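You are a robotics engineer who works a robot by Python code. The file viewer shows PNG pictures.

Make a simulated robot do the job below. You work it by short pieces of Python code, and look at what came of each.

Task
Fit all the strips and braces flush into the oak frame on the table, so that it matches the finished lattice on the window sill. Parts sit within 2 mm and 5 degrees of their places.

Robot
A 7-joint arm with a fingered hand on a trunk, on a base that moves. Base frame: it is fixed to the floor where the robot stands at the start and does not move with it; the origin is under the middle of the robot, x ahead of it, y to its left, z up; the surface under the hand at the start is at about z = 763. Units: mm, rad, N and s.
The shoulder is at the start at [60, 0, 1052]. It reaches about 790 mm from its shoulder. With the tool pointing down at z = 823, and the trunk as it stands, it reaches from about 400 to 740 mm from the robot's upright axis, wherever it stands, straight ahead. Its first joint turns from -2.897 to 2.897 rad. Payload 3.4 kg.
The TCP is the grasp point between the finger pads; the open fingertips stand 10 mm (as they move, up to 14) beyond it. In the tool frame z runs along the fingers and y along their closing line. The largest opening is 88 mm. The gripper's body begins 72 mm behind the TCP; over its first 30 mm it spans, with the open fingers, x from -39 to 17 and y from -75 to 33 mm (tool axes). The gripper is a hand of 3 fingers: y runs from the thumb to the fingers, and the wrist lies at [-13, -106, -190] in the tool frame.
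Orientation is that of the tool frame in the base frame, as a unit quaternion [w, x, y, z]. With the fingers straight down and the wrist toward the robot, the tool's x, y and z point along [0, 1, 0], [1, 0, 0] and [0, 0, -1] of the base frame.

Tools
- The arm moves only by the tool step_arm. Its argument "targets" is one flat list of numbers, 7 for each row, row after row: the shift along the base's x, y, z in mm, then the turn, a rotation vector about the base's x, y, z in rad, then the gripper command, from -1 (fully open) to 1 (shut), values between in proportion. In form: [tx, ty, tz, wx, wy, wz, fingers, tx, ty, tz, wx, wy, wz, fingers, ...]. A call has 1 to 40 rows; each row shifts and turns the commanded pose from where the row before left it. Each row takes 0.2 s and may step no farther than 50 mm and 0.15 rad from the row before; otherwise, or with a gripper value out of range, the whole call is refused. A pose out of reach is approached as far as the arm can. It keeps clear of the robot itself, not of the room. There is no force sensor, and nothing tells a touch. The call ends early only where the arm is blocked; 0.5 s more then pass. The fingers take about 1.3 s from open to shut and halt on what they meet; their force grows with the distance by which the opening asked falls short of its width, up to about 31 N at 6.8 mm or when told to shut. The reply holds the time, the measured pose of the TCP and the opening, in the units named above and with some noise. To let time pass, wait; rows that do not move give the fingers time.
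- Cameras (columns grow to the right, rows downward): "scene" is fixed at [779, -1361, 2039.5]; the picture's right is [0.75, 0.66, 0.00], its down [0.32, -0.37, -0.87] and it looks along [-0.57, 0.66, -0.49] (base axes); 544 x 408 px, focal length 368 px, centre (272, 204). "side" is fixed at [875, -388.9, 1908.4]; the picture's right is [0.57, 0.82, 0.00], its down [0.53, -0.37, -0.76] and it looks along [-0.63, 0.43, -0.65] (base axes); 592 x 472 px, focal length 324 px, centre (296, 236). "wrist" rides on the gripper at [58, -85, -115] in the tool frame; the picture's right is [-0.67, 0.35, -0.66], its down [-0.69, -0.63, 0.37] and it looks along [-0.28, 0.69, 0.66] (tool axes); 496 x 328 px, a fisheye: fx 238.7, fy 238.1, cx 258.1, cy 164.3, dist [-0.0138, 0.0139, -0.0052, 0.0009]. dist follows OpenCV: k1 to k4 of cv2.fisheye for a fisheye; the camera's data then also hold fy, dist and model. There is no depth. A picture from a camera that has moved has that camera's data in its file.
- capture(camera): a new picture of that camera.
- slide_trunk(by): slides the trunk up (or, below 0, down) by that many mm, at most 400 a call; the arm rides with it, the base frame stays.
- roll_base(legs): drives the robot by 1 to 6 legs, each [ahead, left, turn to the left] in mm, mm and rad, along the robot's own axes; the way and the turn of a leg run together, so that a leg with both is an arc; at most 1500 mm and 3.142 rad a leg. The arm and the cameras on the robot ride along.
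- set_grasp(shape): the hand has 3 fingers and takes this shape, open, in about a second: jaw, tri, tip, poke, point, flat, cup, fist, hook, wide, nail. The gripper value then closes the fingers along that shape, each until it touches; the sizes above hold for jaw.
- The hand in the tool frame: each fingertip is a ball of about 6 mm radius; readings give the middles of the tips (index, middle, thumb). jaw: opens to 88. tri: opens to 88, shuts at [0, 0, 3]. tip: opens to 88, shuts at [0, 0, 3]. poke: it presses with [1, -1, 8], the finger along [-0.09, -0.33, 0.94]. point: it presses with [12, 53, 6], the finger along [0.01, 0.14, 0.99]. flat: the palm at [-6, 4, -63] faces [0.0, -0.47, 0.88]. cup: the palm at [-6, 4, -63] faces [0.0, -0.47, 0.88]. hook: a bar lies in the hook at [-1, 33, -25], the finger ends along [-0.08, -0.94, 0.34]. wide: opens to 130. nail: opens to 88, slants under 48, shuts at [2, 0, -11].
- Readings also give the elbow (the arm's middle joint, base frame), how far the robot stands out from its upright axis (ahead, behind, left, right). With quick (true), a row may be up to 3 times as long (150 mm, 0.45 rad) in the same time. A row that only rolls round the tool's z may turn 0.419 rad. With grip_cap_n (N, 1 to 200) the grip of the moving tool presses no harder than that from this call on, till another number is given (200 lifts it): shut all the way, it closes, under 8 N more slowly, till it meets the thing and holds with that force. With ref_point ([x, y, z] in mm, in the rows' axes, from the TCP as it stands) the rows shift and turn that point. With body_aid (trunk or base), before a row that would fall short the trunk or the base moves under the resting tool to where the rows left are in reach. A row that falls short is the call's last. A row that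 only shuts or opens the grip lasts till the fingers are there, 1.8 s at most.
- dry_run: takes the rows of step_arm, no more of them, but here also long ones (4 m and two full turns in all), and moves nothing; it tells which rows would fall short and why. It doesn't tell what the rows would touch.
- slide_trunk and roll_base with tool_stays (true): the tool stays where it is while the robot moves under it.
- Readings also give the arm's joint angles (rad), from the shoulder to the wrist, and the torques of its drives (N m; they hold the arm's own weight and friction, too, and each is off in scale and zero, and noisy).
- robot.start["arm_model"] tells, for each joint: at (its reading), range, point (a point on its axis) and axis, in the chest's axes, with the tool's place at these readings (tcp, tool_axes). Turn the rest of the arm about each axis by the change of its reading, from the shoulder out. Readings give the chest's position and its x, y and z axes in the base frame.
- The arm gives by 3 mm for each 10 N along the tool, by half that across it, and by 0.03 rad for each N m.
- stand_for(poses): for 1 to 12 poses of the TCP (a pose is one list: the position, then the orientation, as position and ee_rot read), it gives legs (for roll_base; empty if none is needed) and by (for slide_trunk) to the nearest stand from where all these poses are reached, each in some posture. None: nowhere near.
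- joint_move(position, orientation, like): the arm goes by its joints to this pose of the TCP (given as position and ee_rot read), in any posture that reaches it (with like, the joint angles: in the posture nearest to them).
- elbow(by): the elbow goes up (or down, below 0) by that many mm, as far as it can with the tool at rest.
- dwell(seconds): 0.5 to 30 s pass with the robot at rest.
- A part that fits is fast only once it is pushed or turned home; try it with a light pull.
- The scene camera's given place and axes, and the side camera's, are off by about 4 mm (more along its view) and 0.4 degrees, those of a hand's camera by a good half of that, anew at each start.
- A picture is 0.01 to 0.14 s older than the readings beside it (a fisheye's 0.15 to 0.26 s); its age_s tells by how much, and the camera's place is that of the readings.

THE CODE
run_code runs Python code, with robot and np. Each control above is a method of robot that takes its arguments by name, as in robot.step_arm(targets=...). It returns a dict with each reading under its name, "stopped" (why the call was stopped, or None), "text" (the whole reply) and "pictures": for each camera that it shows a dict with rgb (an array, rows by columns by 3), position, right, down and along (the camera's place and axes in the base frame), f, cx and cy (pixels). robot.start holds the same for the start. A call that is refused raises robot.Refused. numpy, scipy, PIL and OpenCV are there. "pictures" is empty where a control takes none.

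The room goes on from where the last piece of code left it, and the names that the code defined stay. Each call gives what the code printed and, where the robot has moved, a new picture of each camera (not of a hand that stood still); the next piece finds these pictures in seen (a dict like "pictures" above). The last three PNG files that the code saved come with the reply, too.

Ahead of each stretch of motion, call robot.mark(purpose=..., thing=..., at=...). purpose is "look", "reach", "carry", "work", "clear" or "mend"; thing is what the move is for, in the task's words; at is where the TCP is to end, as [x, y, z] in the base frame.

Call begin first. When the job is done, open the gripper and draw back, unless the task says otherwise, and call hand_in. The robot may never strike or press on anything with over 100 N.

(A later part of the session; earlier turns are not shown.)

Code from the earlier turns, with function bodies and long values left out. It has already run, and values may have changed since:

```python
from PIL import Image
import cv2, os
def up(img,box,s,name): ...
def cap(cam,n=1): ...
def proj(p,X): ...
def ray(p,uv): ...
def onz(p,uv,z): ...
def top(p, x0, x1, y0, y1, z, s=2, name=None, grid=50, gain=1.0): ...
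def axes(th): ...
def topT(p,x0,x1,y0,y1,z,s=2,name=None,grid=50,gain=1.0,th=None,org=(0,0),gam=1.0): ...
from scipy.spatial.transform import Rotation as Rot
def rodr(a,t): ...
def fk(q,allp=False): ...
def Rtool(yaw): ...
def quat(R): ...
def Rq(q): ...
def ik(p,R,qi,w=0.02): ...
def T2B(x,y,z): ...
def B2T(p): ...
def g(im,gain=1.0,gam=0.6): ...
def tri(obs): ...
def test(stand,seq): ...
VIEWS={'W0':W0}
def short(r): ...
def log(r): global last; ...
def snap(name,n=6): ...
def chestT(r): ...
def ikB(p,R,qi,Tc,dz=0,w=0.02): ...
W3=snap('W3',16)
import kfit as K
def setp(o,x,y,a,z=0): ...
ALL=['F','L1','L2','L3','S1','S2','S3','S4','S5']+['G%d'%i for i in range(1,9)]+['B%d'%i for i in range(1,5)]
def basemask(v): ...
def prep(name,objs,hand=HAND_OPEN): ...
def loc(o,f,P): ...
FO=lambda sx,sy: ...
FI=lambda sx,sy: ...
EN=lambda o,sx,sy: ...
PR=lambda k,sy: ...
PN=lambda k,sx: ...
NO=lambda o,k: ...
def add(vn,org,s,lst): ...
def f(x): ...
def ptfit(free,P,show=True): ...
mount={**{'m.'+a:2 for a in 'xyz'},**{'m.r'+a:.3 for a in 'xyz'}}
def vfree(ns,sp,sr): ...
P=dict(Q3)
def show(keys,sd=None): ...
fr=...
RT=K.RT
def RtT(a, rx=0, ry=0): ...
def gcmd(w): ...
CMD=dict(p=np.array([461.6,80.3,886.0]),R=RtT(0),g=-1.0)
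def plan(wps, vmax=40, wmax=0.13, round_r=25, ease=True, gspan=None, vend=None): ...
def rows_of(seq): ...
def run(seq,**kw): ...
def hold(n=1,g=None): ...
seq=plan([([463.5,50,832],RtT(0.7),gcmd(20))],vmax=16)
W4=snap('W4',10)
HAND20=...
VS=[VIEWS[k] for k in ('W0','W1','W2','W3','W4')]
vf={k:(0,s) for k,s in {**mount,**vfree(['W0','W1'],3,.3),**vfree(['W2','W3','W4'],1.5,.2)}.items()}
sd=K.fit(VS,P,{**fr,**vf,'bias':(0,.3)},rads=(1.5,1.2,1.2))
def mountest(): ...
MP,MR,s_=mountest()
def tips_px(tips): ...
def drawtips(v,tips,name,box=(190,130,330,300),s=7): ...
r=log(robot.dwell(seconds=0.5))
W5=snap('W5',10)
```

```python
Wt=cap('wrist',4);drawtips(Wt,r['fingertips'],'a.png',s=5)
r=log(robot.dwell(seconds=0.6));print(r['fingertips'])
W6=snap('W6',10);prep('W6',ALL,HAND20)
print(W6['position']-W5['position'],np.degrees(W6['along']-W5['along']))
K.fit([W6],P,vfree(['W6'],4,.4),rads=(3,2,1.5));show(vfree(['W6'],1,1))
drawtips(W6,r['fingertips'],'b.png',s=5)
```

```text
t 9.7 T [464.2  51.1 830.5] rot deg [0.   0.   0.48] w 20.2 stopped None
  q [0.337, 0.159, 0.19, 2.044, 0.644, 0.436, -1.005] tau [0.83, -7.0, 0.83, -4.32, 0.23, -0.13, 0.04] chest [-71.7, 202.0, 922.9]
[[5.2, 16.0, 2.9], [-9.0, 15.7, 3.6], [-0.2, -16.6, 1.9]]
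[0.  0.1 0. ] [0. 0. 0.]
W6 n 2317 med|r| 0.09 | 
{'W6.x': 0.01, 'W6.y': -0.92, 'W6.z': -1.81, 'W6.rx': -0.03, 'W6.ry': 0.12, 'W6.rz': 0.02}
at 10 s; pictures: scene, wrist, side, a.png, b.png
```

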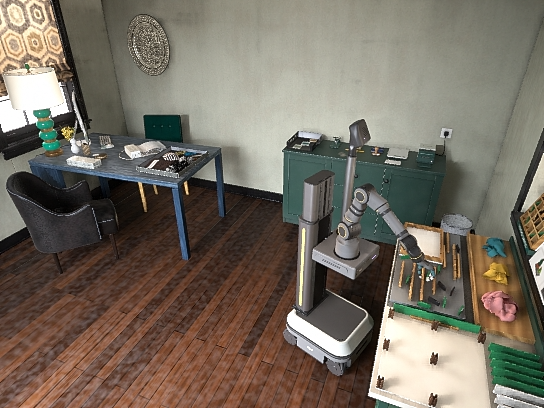

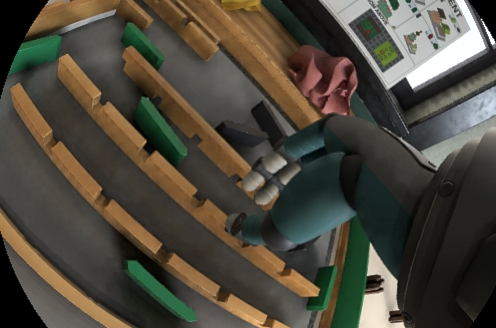

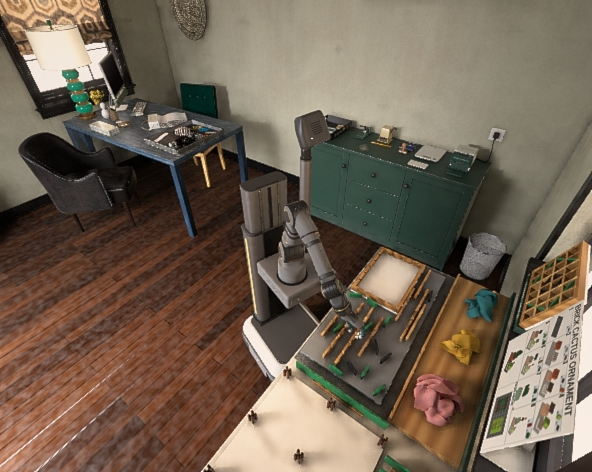

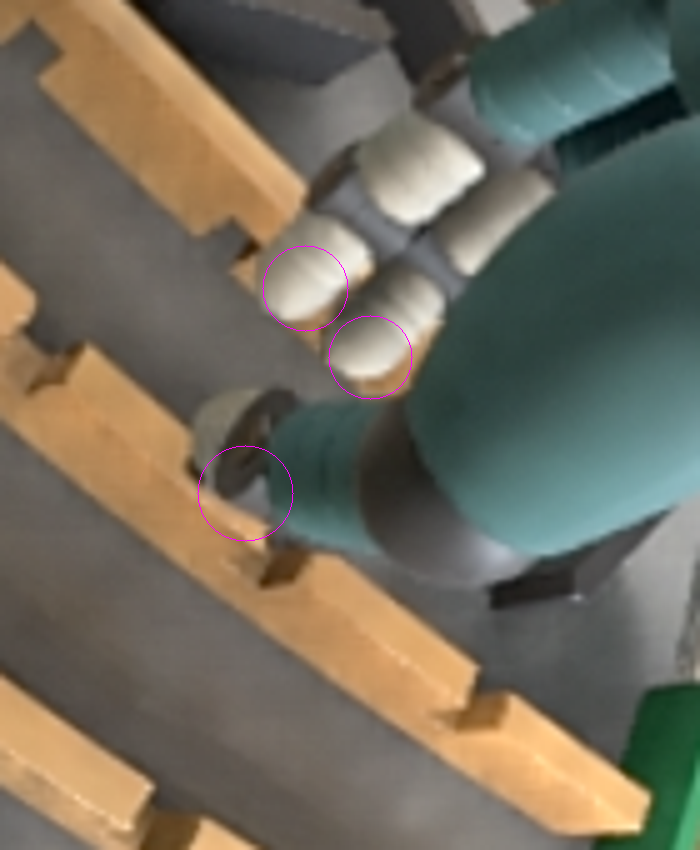

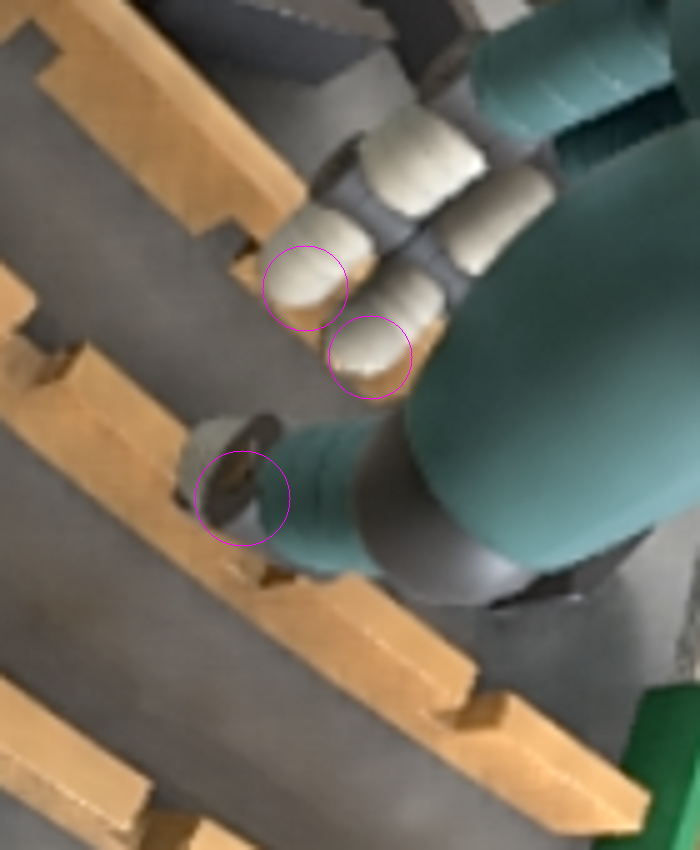

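```python
seq=plan([([461.5,49,799.5],RtT(0.9),None)],vmax=12)
r=run(seq)
r=run(hold(1,gcmd(14))+hold(1,gcmd(8))+hold(1,1.0)+hold(3,1.0));print(r['fingertips'])
W7=snap('W7',10)
up(g(W7['rgb'],1.4,0.8),(0,0,496,328),3,'a.png')
drawtips(W7,r['fingertips'],'b.png',s=6)
```

```text
t 11.4 T [463.   50.  798.1] rot deg [-0.09  0.07  0.96] w 20.2 stopped None
  q [0.384, 0.23, 0.237, 2.079, 0.766, 0.354, -1.168] tau [1.17, -6.75, 1.3, -3.93, 0.26, -0.11, 0.05] chest [-71.7, 202.0, 922.9]
  read-cmd [ 1.5  1.  -1.4] [-0.07  0.09  0.06] rows 6
t 13.1 T [463.   50.  797.8] rot deg [-0.09  0.07  0.96] w 9.2 stopped None
  q [0.384, 0.232, 0.239, 2.079, 0.768, 0.353, -1.168] tau [0.66, -7.33, 0.87, -4.06, 0.27, -0.07, 0.05] chest [-71.7, 202.0, 922.9]
  read-cmd [ 1.5  1.  -1.7] [-0.07  0.09  0.06] rows 6
[[3.9, 9.0, 1.5], [-10.1, 8.6, 1.7], [1.5, -5.0, 0.3]]
at 13 s; pictures: scene, wrist, side, a.png, b.png
```

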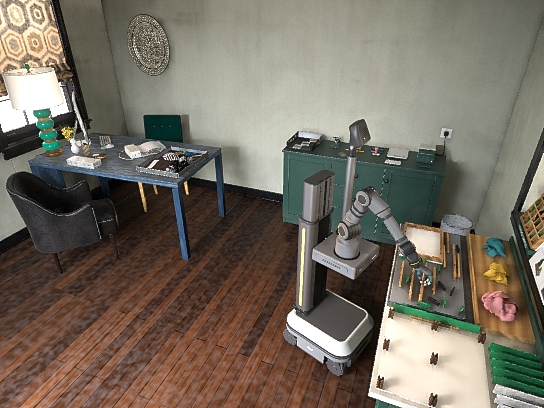

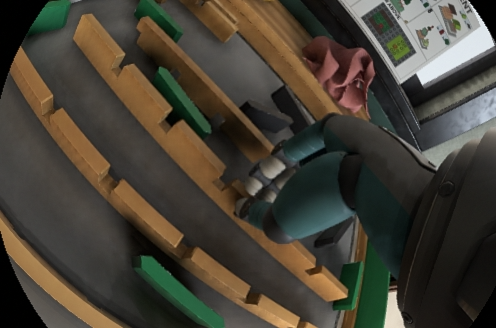

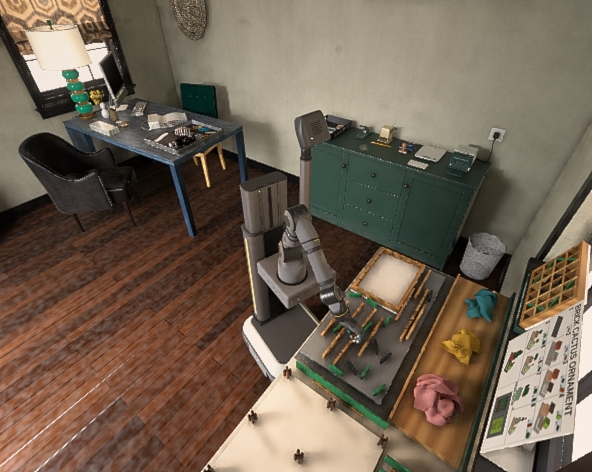

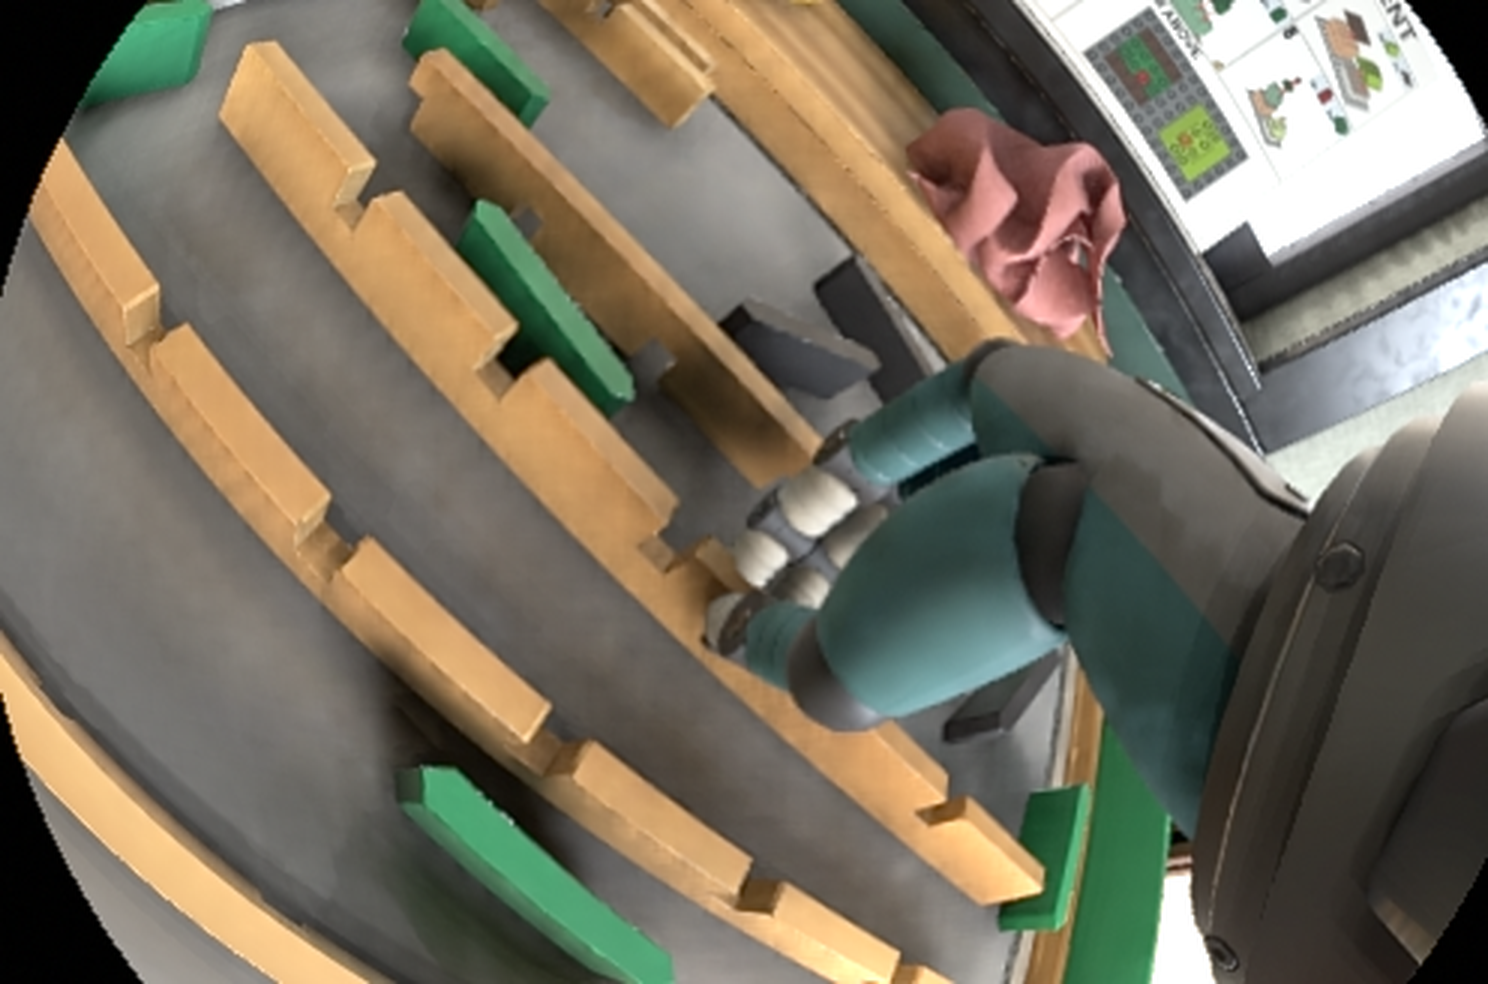

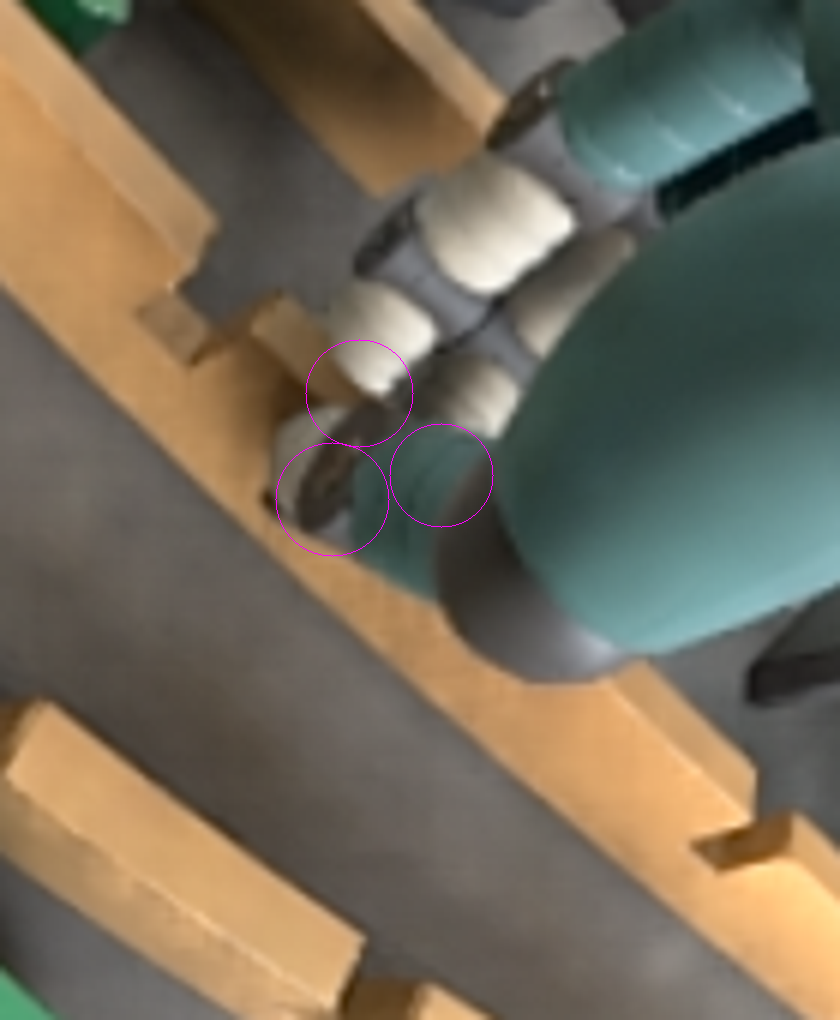

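```python
HAND0=np.array([(728,555),(745,505),(815,435),(860,405),(965,355),(1000,335),(1090,335),(1310,480),(1370,430),(1488,370),(1488,984),(1180,984),(1180,850),(1060,650),(890,725),(840,738),(790,712),(740,668),(700,648),(700,605),(735,585)])/3
prep('W7',ALL,HAND0)
for a in ('x','y','z','rx','ry','rz'): P['W7.'+a]=P['W6.'+a]
Psave=dict(P)
K.fit([W7],P,vfree(['W7'],2,.3),rads=(4,3,2,1.5),only=['L1','S1','S2','G5','G2','G3','L3','B3','B2','G6','B4']);show(vfree(['W7'],1,1))
K.overlay(W7,P,'a.png',(0,0,380,328),4.05);
```

```text
W7 n 1608 med|r| 0.11 | 
{'W7.x': 0.25, 'W7.y': -1.33, 'W7.z': -1.39, 'W7.rx': -0.07, 'W7.ry': 0.01, 'W7.rz': 0.0}
at 13 s; pictures: a.png
```

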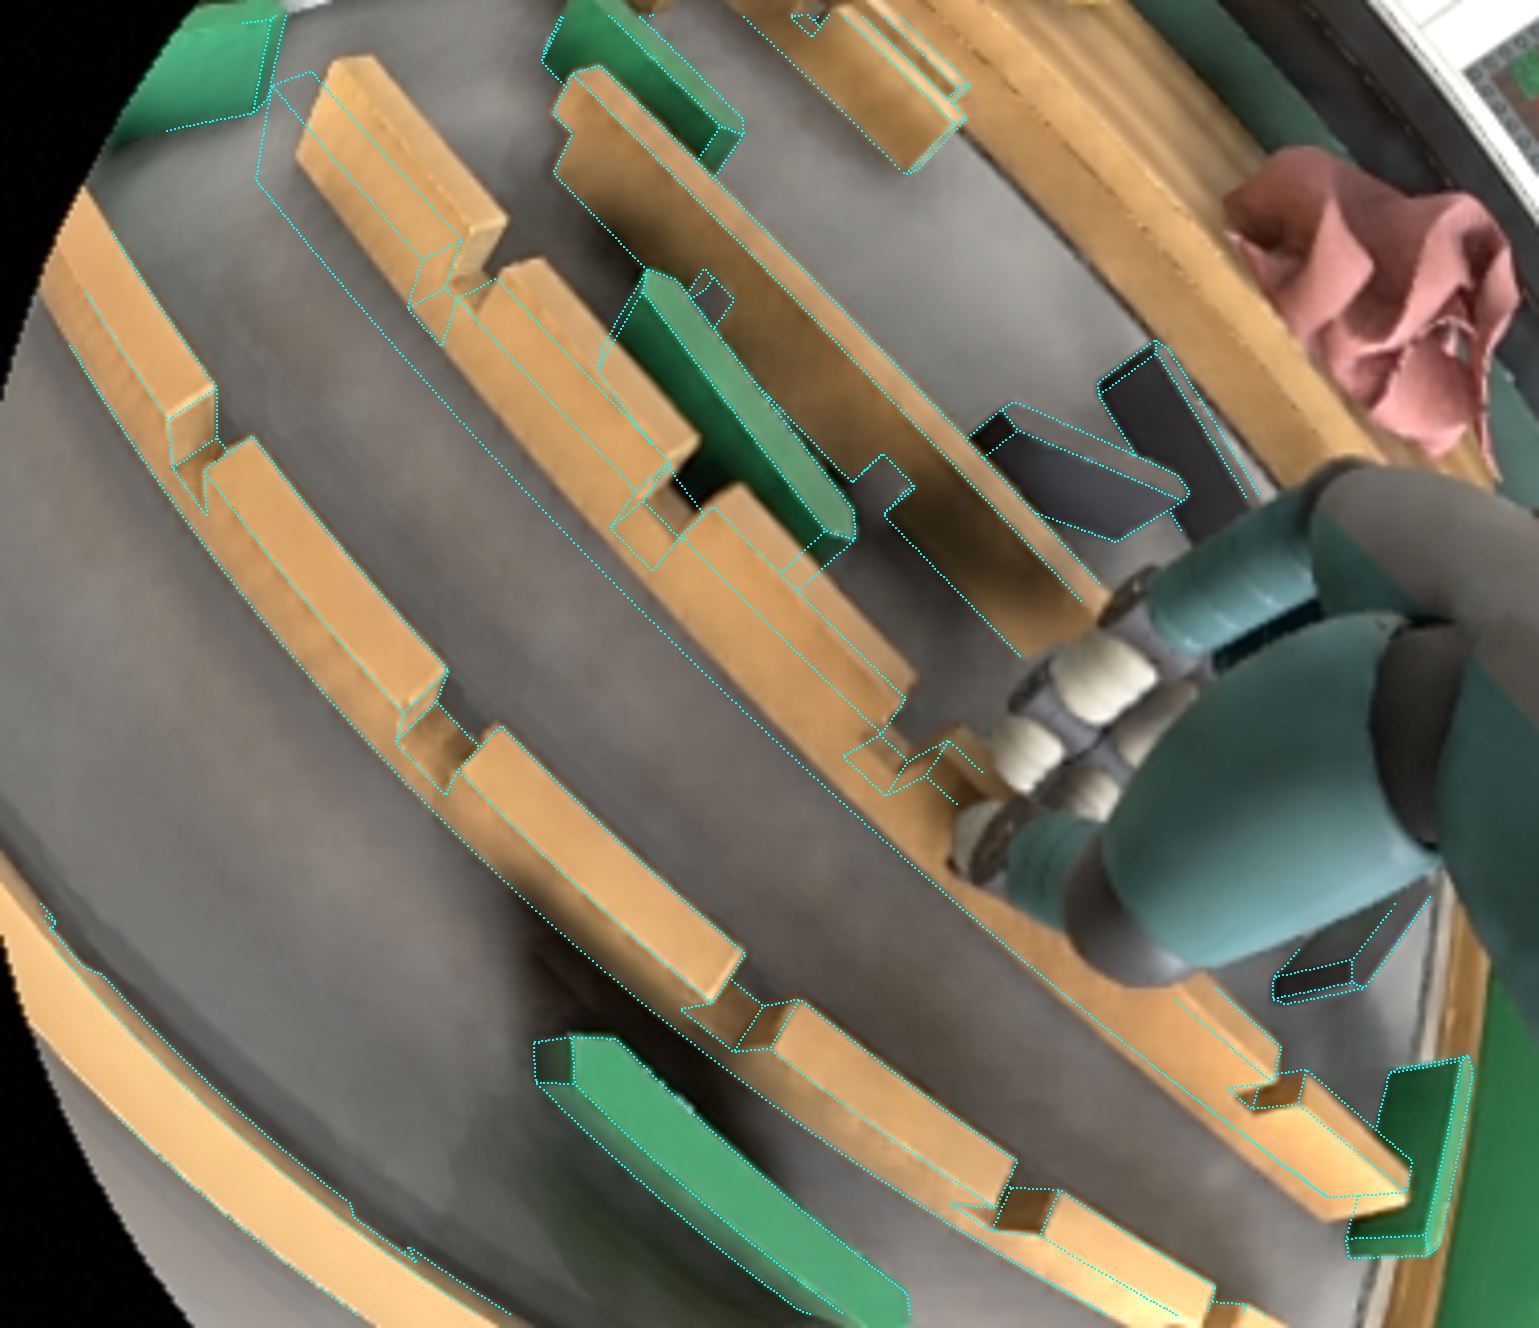

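```python
def ofree(o,sp=5,sr=5): return {o+'.x':sp,o+'.y':sp,o+'.z':sp,o+'.a':sr,o+'.rx':sr,o+'.ry':sr}
def oshow(o): print(o,{k:round(P.get(o+'.'+k,0),2) for k in('x','y','z','a','rx','ry')})
P.update({'L2.x':466.5,'L2.a':-2.3})
sd=K.fit([W7],P,ofree('L2'),rads=(6,5,4,3,2,1.5,1.2),only=['L2']);oshow('L2');print(sd)
K.overlay(W7,P,'a.png',(40,0,380,328),4.05,objs=['L2']);
def toolT(v):
    # tool pose in model axes, from the fitted camera and the mount
    R,c=K.cam(v,P);Rt=R@MRt.T;return Rt,c-Rt@MPt
MRt=MR@K.rv(np.radians([P['m.rx'],P['m.ry'],P['m.rz']]));MPt=MP+MR@[P['m.x'],P['m.y'],P['m.z']]
def inhand(o,v,pr=True):
    Rt,pt=toolT(v);R,t=K.pose(o,P);Rr=Rt.T@R;tr=Rt.T@(t-pt)
    # expressed in 'yaw 0' table-like axes: x along the closing line, y along the part, z up
    B=Rtool(0);e=np.degrees(Rot.from_matrix(B@Rr).as_rotvec())
    if pr: print(o,'in hand: pos',np.round(B@tr,2),'rot',np.round(e,2))
    return Rr,tr
inhand('L2',W7);
```

```text
W7 n 547 med|r| 0.10 | 
L2 {'x': 467.34, 'y': 73.37, 'z': 0.52, 'a': -2.43, 'rx': -0.22, 'ry': 11.27}
{'L2.x': np.float64(0.06332598067173445), 'L2.y': np.float64(0.06391778287738752), 'L2.z': np.float64(0.06867789483371259), 'L2.a': np.float64(0.03497561766565708), 'L2.rx': np.float64(0.04230399420729201), 'L2.ry': np.float64(0.16953356020944643)}
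L2 in hand: pos [ 5.09 24.1   3.88] rot [ 0.11 11.24 -3.39]
at 13 s; pictures: a.png
```

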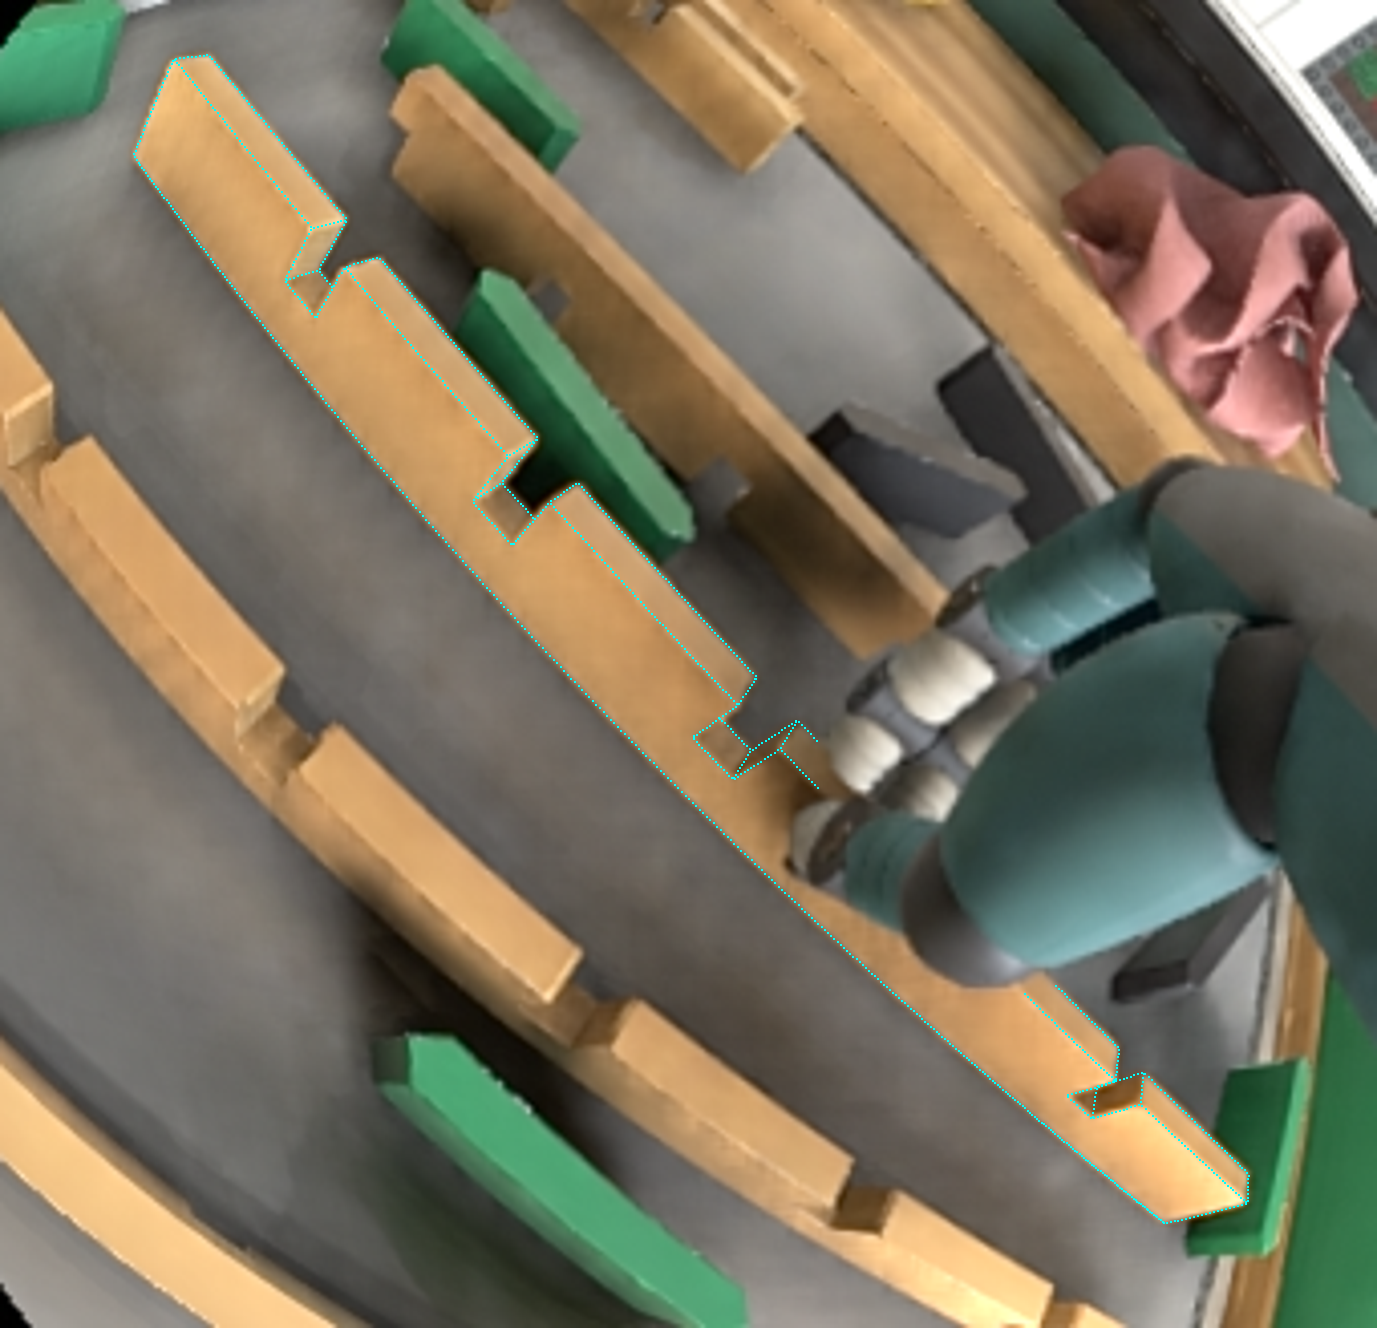

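```python
def slot(kind,k,dz=0,a=None):
    Rf,tf=K.pose('F',P)
    if kind=='L': return Rf,tf+Rf@[k*P['p'],0,dz]
    if kind=='S': return Rf@K.rv([0,0,np.pi/2]),tf+Rf@[0,k*P['p'],dz]
def tool_for(Ro,to,ih):
    Rt=Ro@ih[0].T;return to-Rt@ih[1],Rt
def cmd_for(Ro,to,o,v):
    # command that moves the held part from its pose in view v to (Ro,to)
    R,t=K.pose(o,P);D=Ro@R.T;Rt,pt=toolT(v);c=v['cmd']
    pn=to+D@(pt-t)
    return c['p']+(pn-pt),D@c['R']
_snap=snap
def snap(name,n=8):
    v=_snap(name,n);v['cmd']=dict(CMD);return v
W7['cmd']=dict(CMD)
pc,Rc=cmd_for(*slot('L',1,P['h']+10),'L2',W7);print(pc,np.degrees(Rot.from_matrix(Rc@RtT(0).T).as_rotvec()))
p0=CMD['p'].copy()
seq=plan([(p0+[0,0,35],None,None),(p0+[0,10,66],None,None),([pc[0],pc[1]-20,862],Rc,None),(pc,Rc,None)],vmax=32,round_r=18)+[]
for s in seq: print(np.round(s[0],1),end=' ')
print(robot.dry_run(targets=rows_of(seq))['text'])
robot.mark(purpose='carry',thing='long strip',at=[float(v) for v in T2B(pc[0],pc[1],pc[2]-31)])
r=run(seq+[seq[-1]]*2);print(r['fingertips'])
W8=snap('W8',10)
up(g(W8['rgb'],1.4,0.8),(0,0,496,328),3,'a.png')
```

```text
[487.087 403.141 837.631] [ -0.039 -11.275   3.999]
[461.5  49.  809.6] [461.5  49.8 829.9] [461.7  59.1 858.4] [463.8  87.5 865.2] [466.1 117.8 864.9] [468.5 148.1 864.5] [470.9 178.5 864.2] [473.3 208.8 863.9] [475.7 239.1 863.6] [478.1 269.4 863.2] [480.5 299.7 862.9] [482.9 330.  862.6] [485.3 360.3 862.2] [486.9 385.3 856.4] [487.1 397.6 844.3] [487.1 403.1 837.6] every row is in reach
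fingertips at the last pose, as now bent (base frame): [[346.0, 541.0, 837.0], [352.0, 528.0, 837.0], [334.0, 533.0, 836.0]]
t 17.9 T [485.4 401.8 837.7] rot deg [  3.72 -10.5    3.94] w 8.8 stopped None
  q [-0.122, 0.286, 0.827, 2.046, -1.471, 0.543, 1.665] tau [1.05, -6.83, 1.57, -4.41, -0.08, -0.02, 0.05] chest [-71.3, 202.6, 921.8]
  read-cmd [-1.7 -1.4  0.1] [ 0.33  0.15 -0.03] rows 18
[[5.6, 8.4, 2.2], [-10.3, 8.4, 2.5], [0.2, -5.2, -0.2]]
at 18 s; pictures: scene, wrist, side, a.png
```

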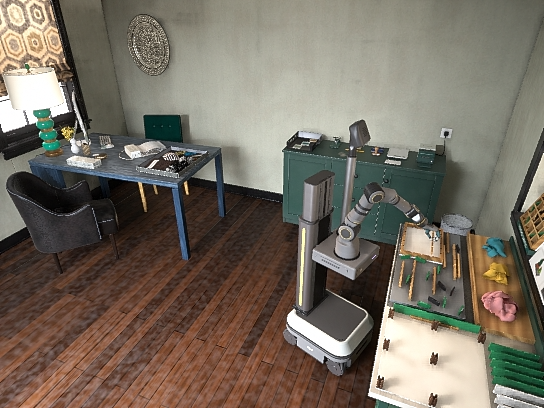

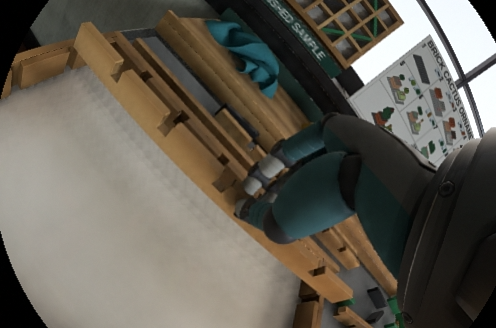

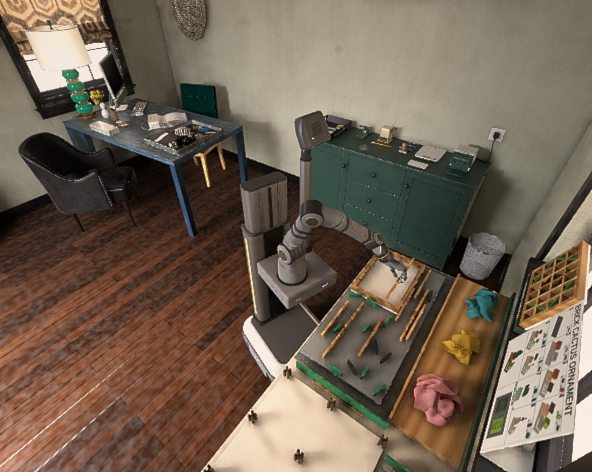

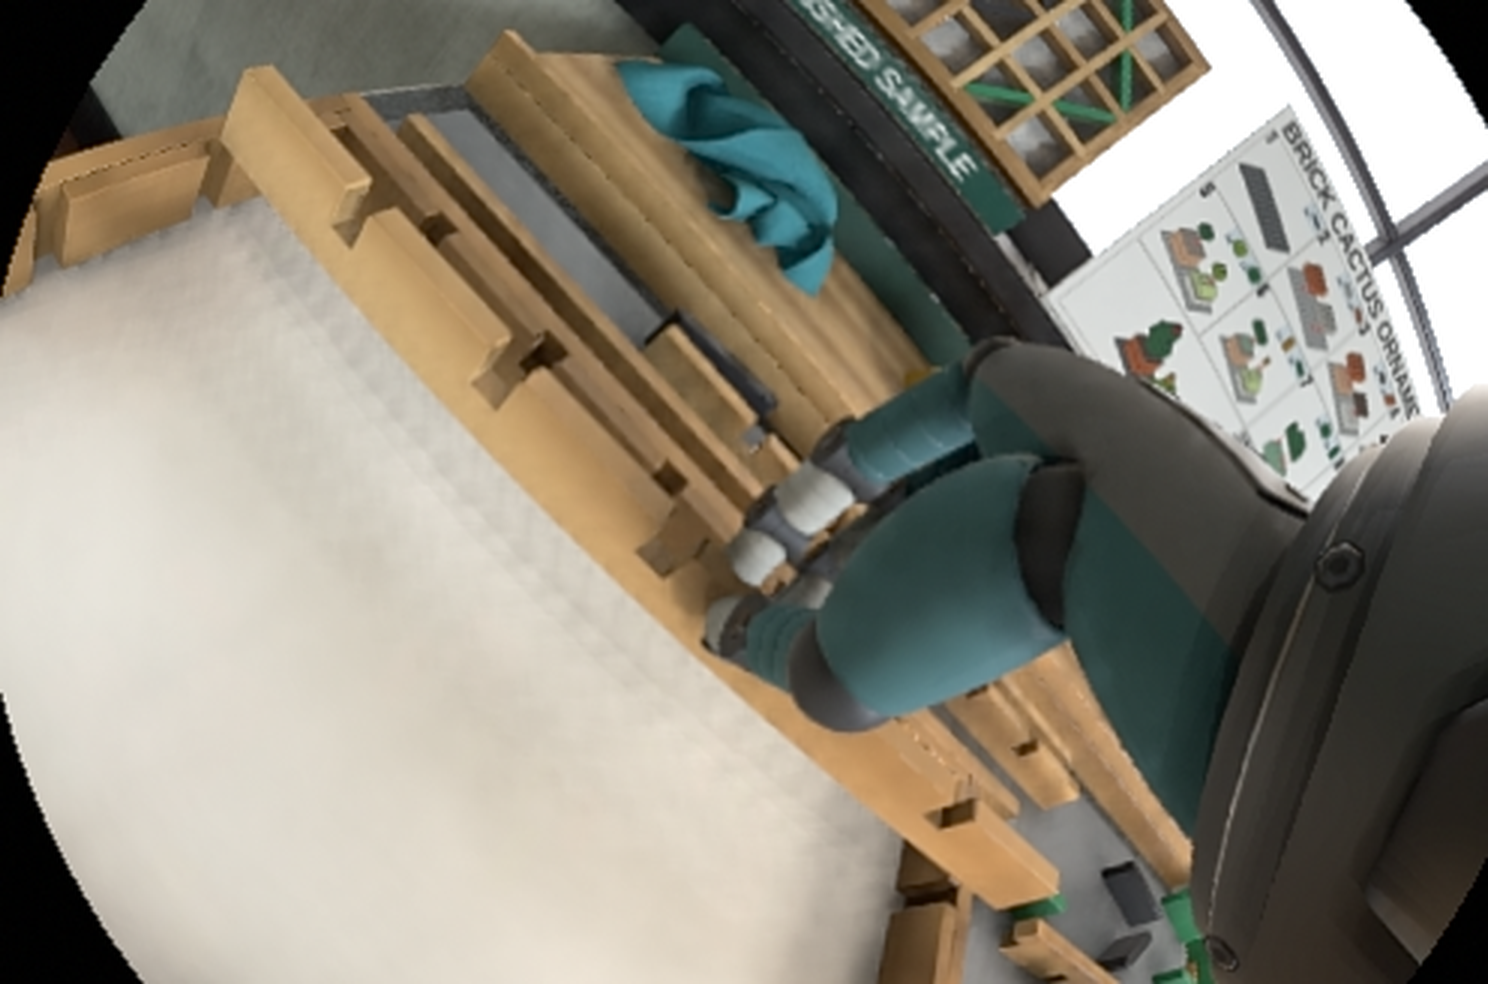

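```python
CNT=[0]
def freeze(o,views=None,vals=None):
    # keep the pose of o for the earlier views under a new name
    CNT[0]+=1;n=o+'_%d'%CNT[0]
    for k in('x','y','z','a','rx','ry'): P[n+'.'+k]=(vals or P).get(o+'.'+k,0)
    for v in (views or VIEWS.values()):
        if 'objs' in v: v['objs']=[n if q==o else q for q in v['objs']]
    return n
def setpose(o,R,t):
    a=np.arctan2(R[1,0]-R[0,1],R[0,0]+R[1,1]);e=np.degrees(Rot.from_matrix(K.rv([0,0,-a])@R).as_rotvec())
    P.update({o+'.x':t[0],o+'.y':t[1],o+'.z':t[2]-P['z0']-((P['hb']-P['h']) if o[0] in 'GB' else 0),o+'.a':np.degrees(a),o+'.rx':e[0],o+'.ry':e[1]})
def carry(o,ih,v):
    Rt,pt=toolT(v);setpose(o,Rt@ih[0],pt+Rt@ih[1])
def vinit(n,like):
    for a in ('x','y','z','rx','ry','rz'): P[n+'.'+a]=P[like+'.'+a]
def err(o,tg,pr=True):
    R,t=K.pose(o,P);Ro,to=tg
    if (Ro.T@R)[0,0]<0: Ro=Ro@K.rv([0,0,np.pi])
    d=Ro.T@(t-to);e=np.degrees(Rot.from_matrix(Ro.T@R).as_rotvec());L=P[{'L':'LL','S':'LS'}.get(o[0],'LB')]/2
    ends=[Ro.T@(t+R@[0,s*L,-P['h']]-to)+[0,-s*L,P['h']] for s in(1,-1)]
    if pr: print(o,'err',np.round(d,2),'rot',np.round(e,2),'bottom ends +',np.round(ends[0],2),'-',np.round(ends[1],2))
    return d,e,ends
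IH=inhand('L2',W7)
L2old=freeze('L2',[VIEWS['W%d'%i] for i in range(7)],Psave);freeze('L2',[W7])
prep('W8',ALL,HAND0);vinit('W8','W7');carry('L2',IH,W8)
K.overlay(W8,P,'a.png',(0,0,390,328),4.01)
sd=K.fit([W8],P,{**vfree(['W8'],2,.3),**ofree('L2')},rads=(4,3,2,1.5,1.2));show(vfree(['W8'],1,1),sd)
inhand('L2',W8);err('L2',slot('L',1))
K.overlay(W8,P,'b.png',(0,0,390,328),4.01);
```

```text
L2 in hand: pos [ 5.09 24.1   3.88] rot [ 0.11 11.24 -3.39]
W8 n 1400 med|r| 0.11 | 
{'W8.x': (2.09, 0.11), 'W8.y': (-0.44, 0.15), 'W8.z': (-3.61, 0.1), 'W8.rx': (-0.17, 0.02), 'W8.ry': (-0.03, 0.03), 'W8.rz': (-0.05, 0.02)}
L2 in hand: pos [ 4.89 23.55  2.73] rot [-2.16 11.16 -3.97]
L2 err [ 0.41 -2.68 29.02] rot [-2.01 -0.09 -1.03] bottom ends + [ 3.17 -3.54 23.73] - [-2.3  -3.31 34.33]
at 18 s; pictures: a.png, b.png
```

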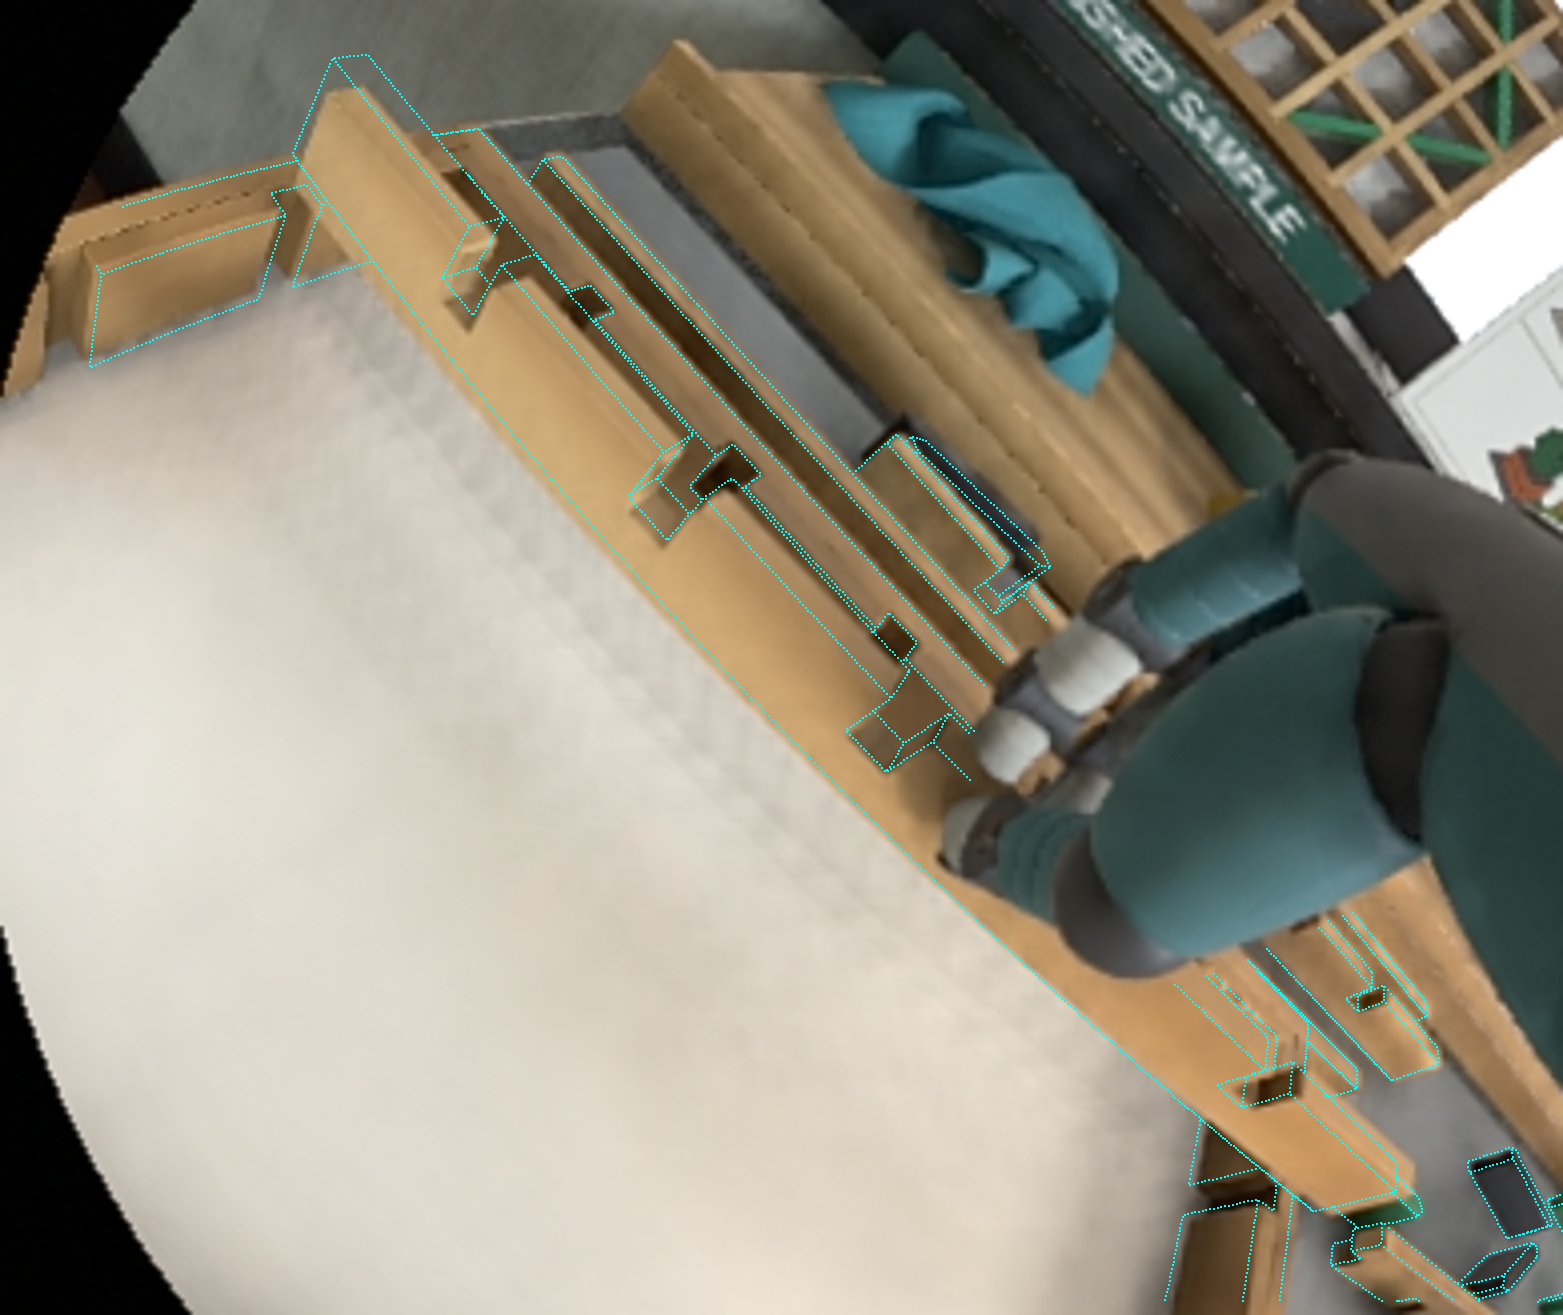

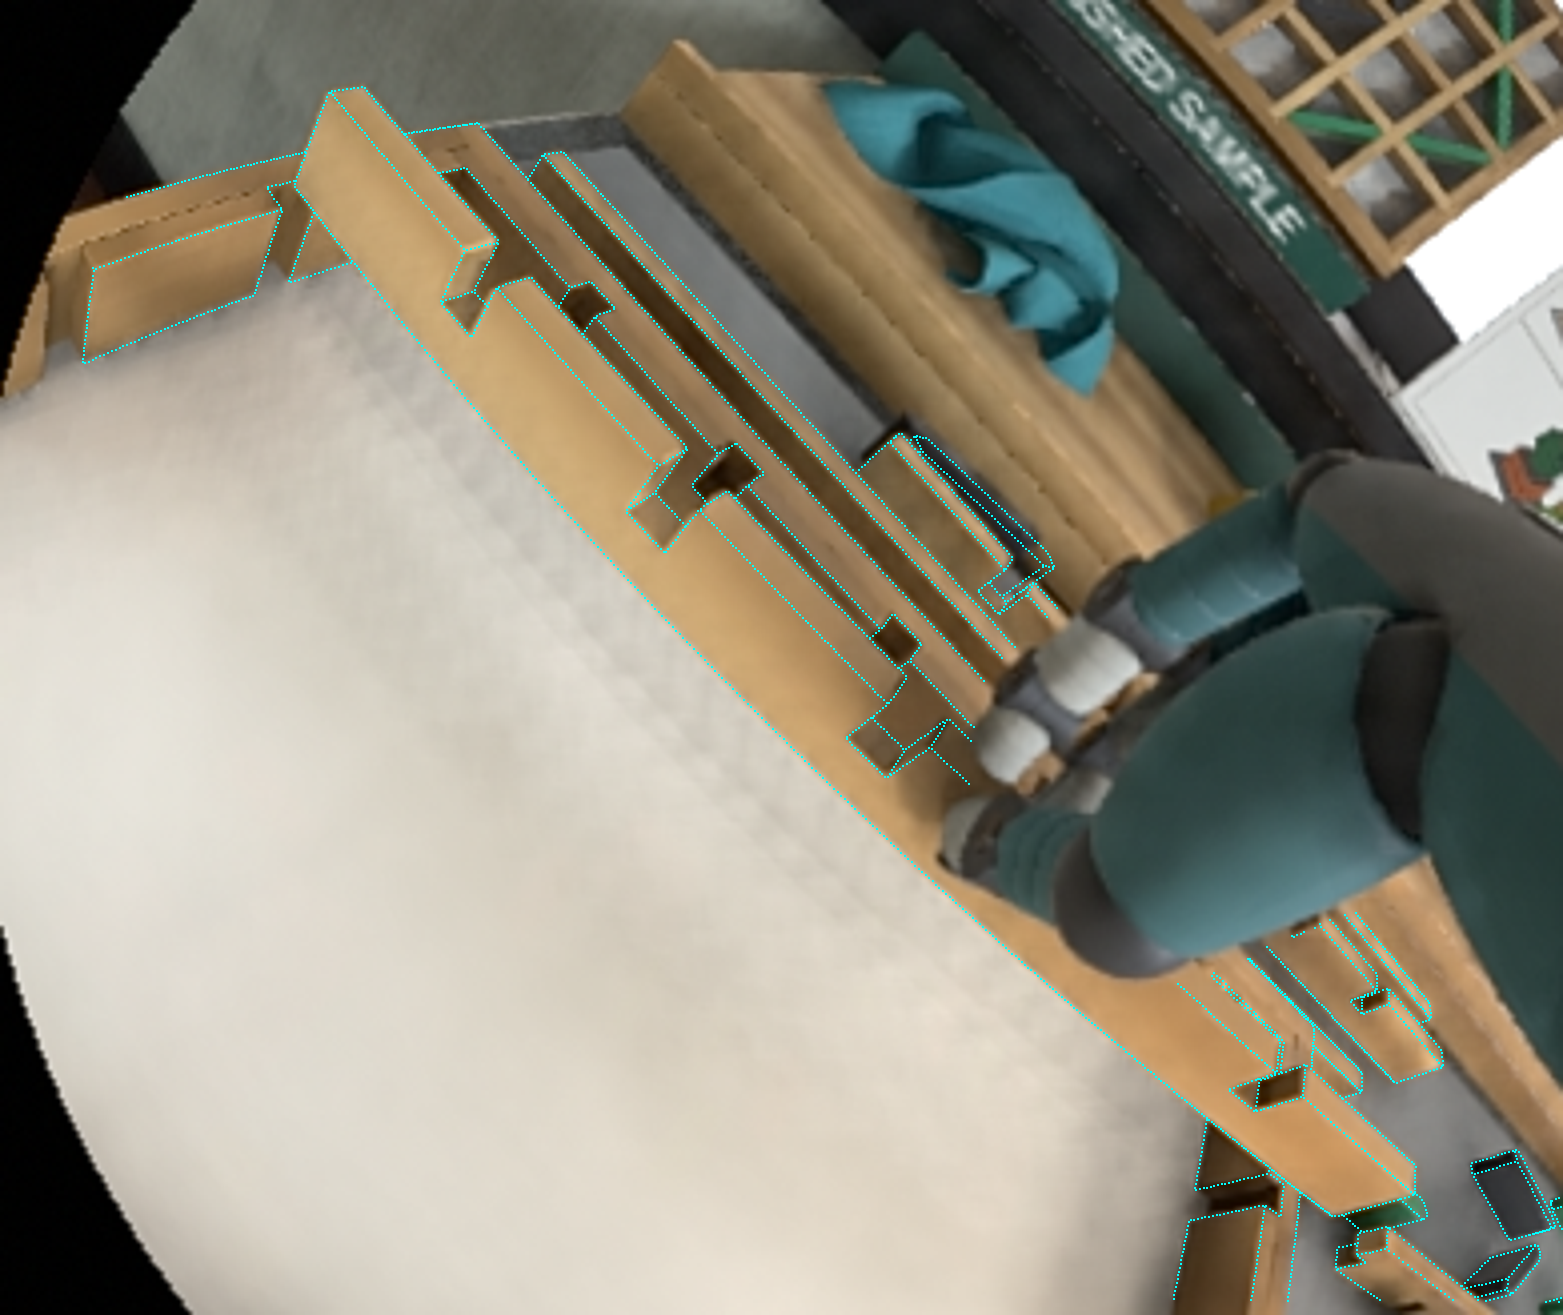

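```python
P['B1.y']=438
VS=[VIEWS[k] for k in ('W0','W1','W2','W3','W6','W7','W8')]
K.fit(VS,P,{'B1.x':3,'B1.y':5,'B1.a':3},rads=(3,2,1.5),only=['B1'])
def gfit(vnames,extra={},rads=(1.5,1.2),fixp=None):
    VS=[VIEWS[k] for k in vnames];objs=sorted({o for v in VS for o in v['objs']})
    f={k:10 for k in K.DIMS};f.update({'z0':20,'F.z':5,'bias':(0,.3)})
    for o in objs:
        f.update({o+'.x':50,o+'.y':50,o+'.a':5})
        if o!='F' and (abs(P[o+'.z'])>1e-6 or abs(P[o+'.ry'])>1e-6): f.update({o+'.z':20,o+'.rx':5,o+'.ry':10})
    for n in vnames:
        s=(6,.6) if n in('W0','W1','W2','W3') else (1.0,.15)
        f.update({k:(0,x) for k,x in vfree([n],*s).items()})
    f.update({k:(0,s) for k,s in mount.items()});f.update(extra)
    sd=K.fit(VS,P,f,rads=rads);show(K.DIMS+['z0','F.x','F.y','F.z','F.a','bias']);show(mount,sd)
    for n in vnames: print(n,np.round([P[n+'.'+a] for a in ('x','y','z','rx','ry','rz')],2),end=' ')
    print();return sd
sd=gfit(['W0','W1','W2','W3','W6','W7','W8'])
MRt=MR@K.rv(np.radians([P['m.rx'],P['m.ry'],P['m.rz']]));MPt=MP+MR@[P['m.x'],P['m.y'],P['m.z']]
inhand('L2',W8);err('L2',slot('L',1));oshow('B1')
```

```text
W0 n 28 med|r| 0.19 | W1 n 21 med|r| 0.24 | W2 n 16 med|r| 0.21 | W8 n 38 med|r| 0.26 | 
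W0 n 1736 med|r| 0.14 | W1 n 1002 med|r| 0.14 | W2 n 1815 med|r| 0.08 | W3 n 2197 med|r| 0.08 | W6 n 2300 med|r| 0.08 | W7 n 2243 med|r| 0.10 | W8 n 1411 med|r| 0.11 | 
{'t': 7.88, 'h': 21.34, 'p': 49.57, 'LL': 302.18, 'wn': 8.96, 'dn': 10.96, 'LS': 203.05, 'LSb': 189.42, 'wns': 8.77, 'ds': 10.36, 'LB': 57.45, 'tb': 7.48, 'hb': 21.7, 'cb': 3.83, 'fa': 190.42, 'fb': 289.44, 'fw': 14.66, 'pd': 7.0, 'pw': 9.03, 'hf': 21.81, 'ho': 28.89, 'dp': 11.06, 'z0': 802.44, 'F.x': 438.46, 'F.y': 427.78, 'F.z': 8.08, 'F.a': 0.92, 'bias': -0.11}
{'m.x': (-0.25, 1.96), 'm.y': (0.84, 1.89), 'm.z': (-0.41, 1.89), 'm.rx': (0.01, 0.13), 'm.ry': (0.11, 0.1), 'm.rz': (-0.24, 0.13)}
W0 [-0.85 -1.02 -0.02 -0.09  0.15 -0.05] W1 [-3.85  1.2  -2.38 -0.25 -0.09  0.01] W2 [-0.17  1.7   1.96  0.29 -0.26 -0.09] W3 [-0.32  1.07  4.73 -0.01  0.05  0.07] W6 [-0.2   0.13  0.29  0.03  0.09  0.03] W7 [ 0.01 -0.23  0.79 -0.02 -0.03  0.01] W8 [ 0.35  0.01 -1.21 -0.06 -0.06 -0.02] 
L2 in hand: pos [ 3.67 23.79  2.8 ] rot [-2.25 10.79 -3.74]
L2 err [ 0.25 -2.73 29.11] rot [-2.   -0.49 -1.03] bottom ends + [ 3.17 -3.59 23.87] - [-2.32 -3.35 34.38]
B1 {'x': 619.69, 'y': 438.97, 'z': 0, 'a': 10.68, 'rx': 0.0, 'ry': 0.0}
at 18 s; pictures: none, as the robot has not moved
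```

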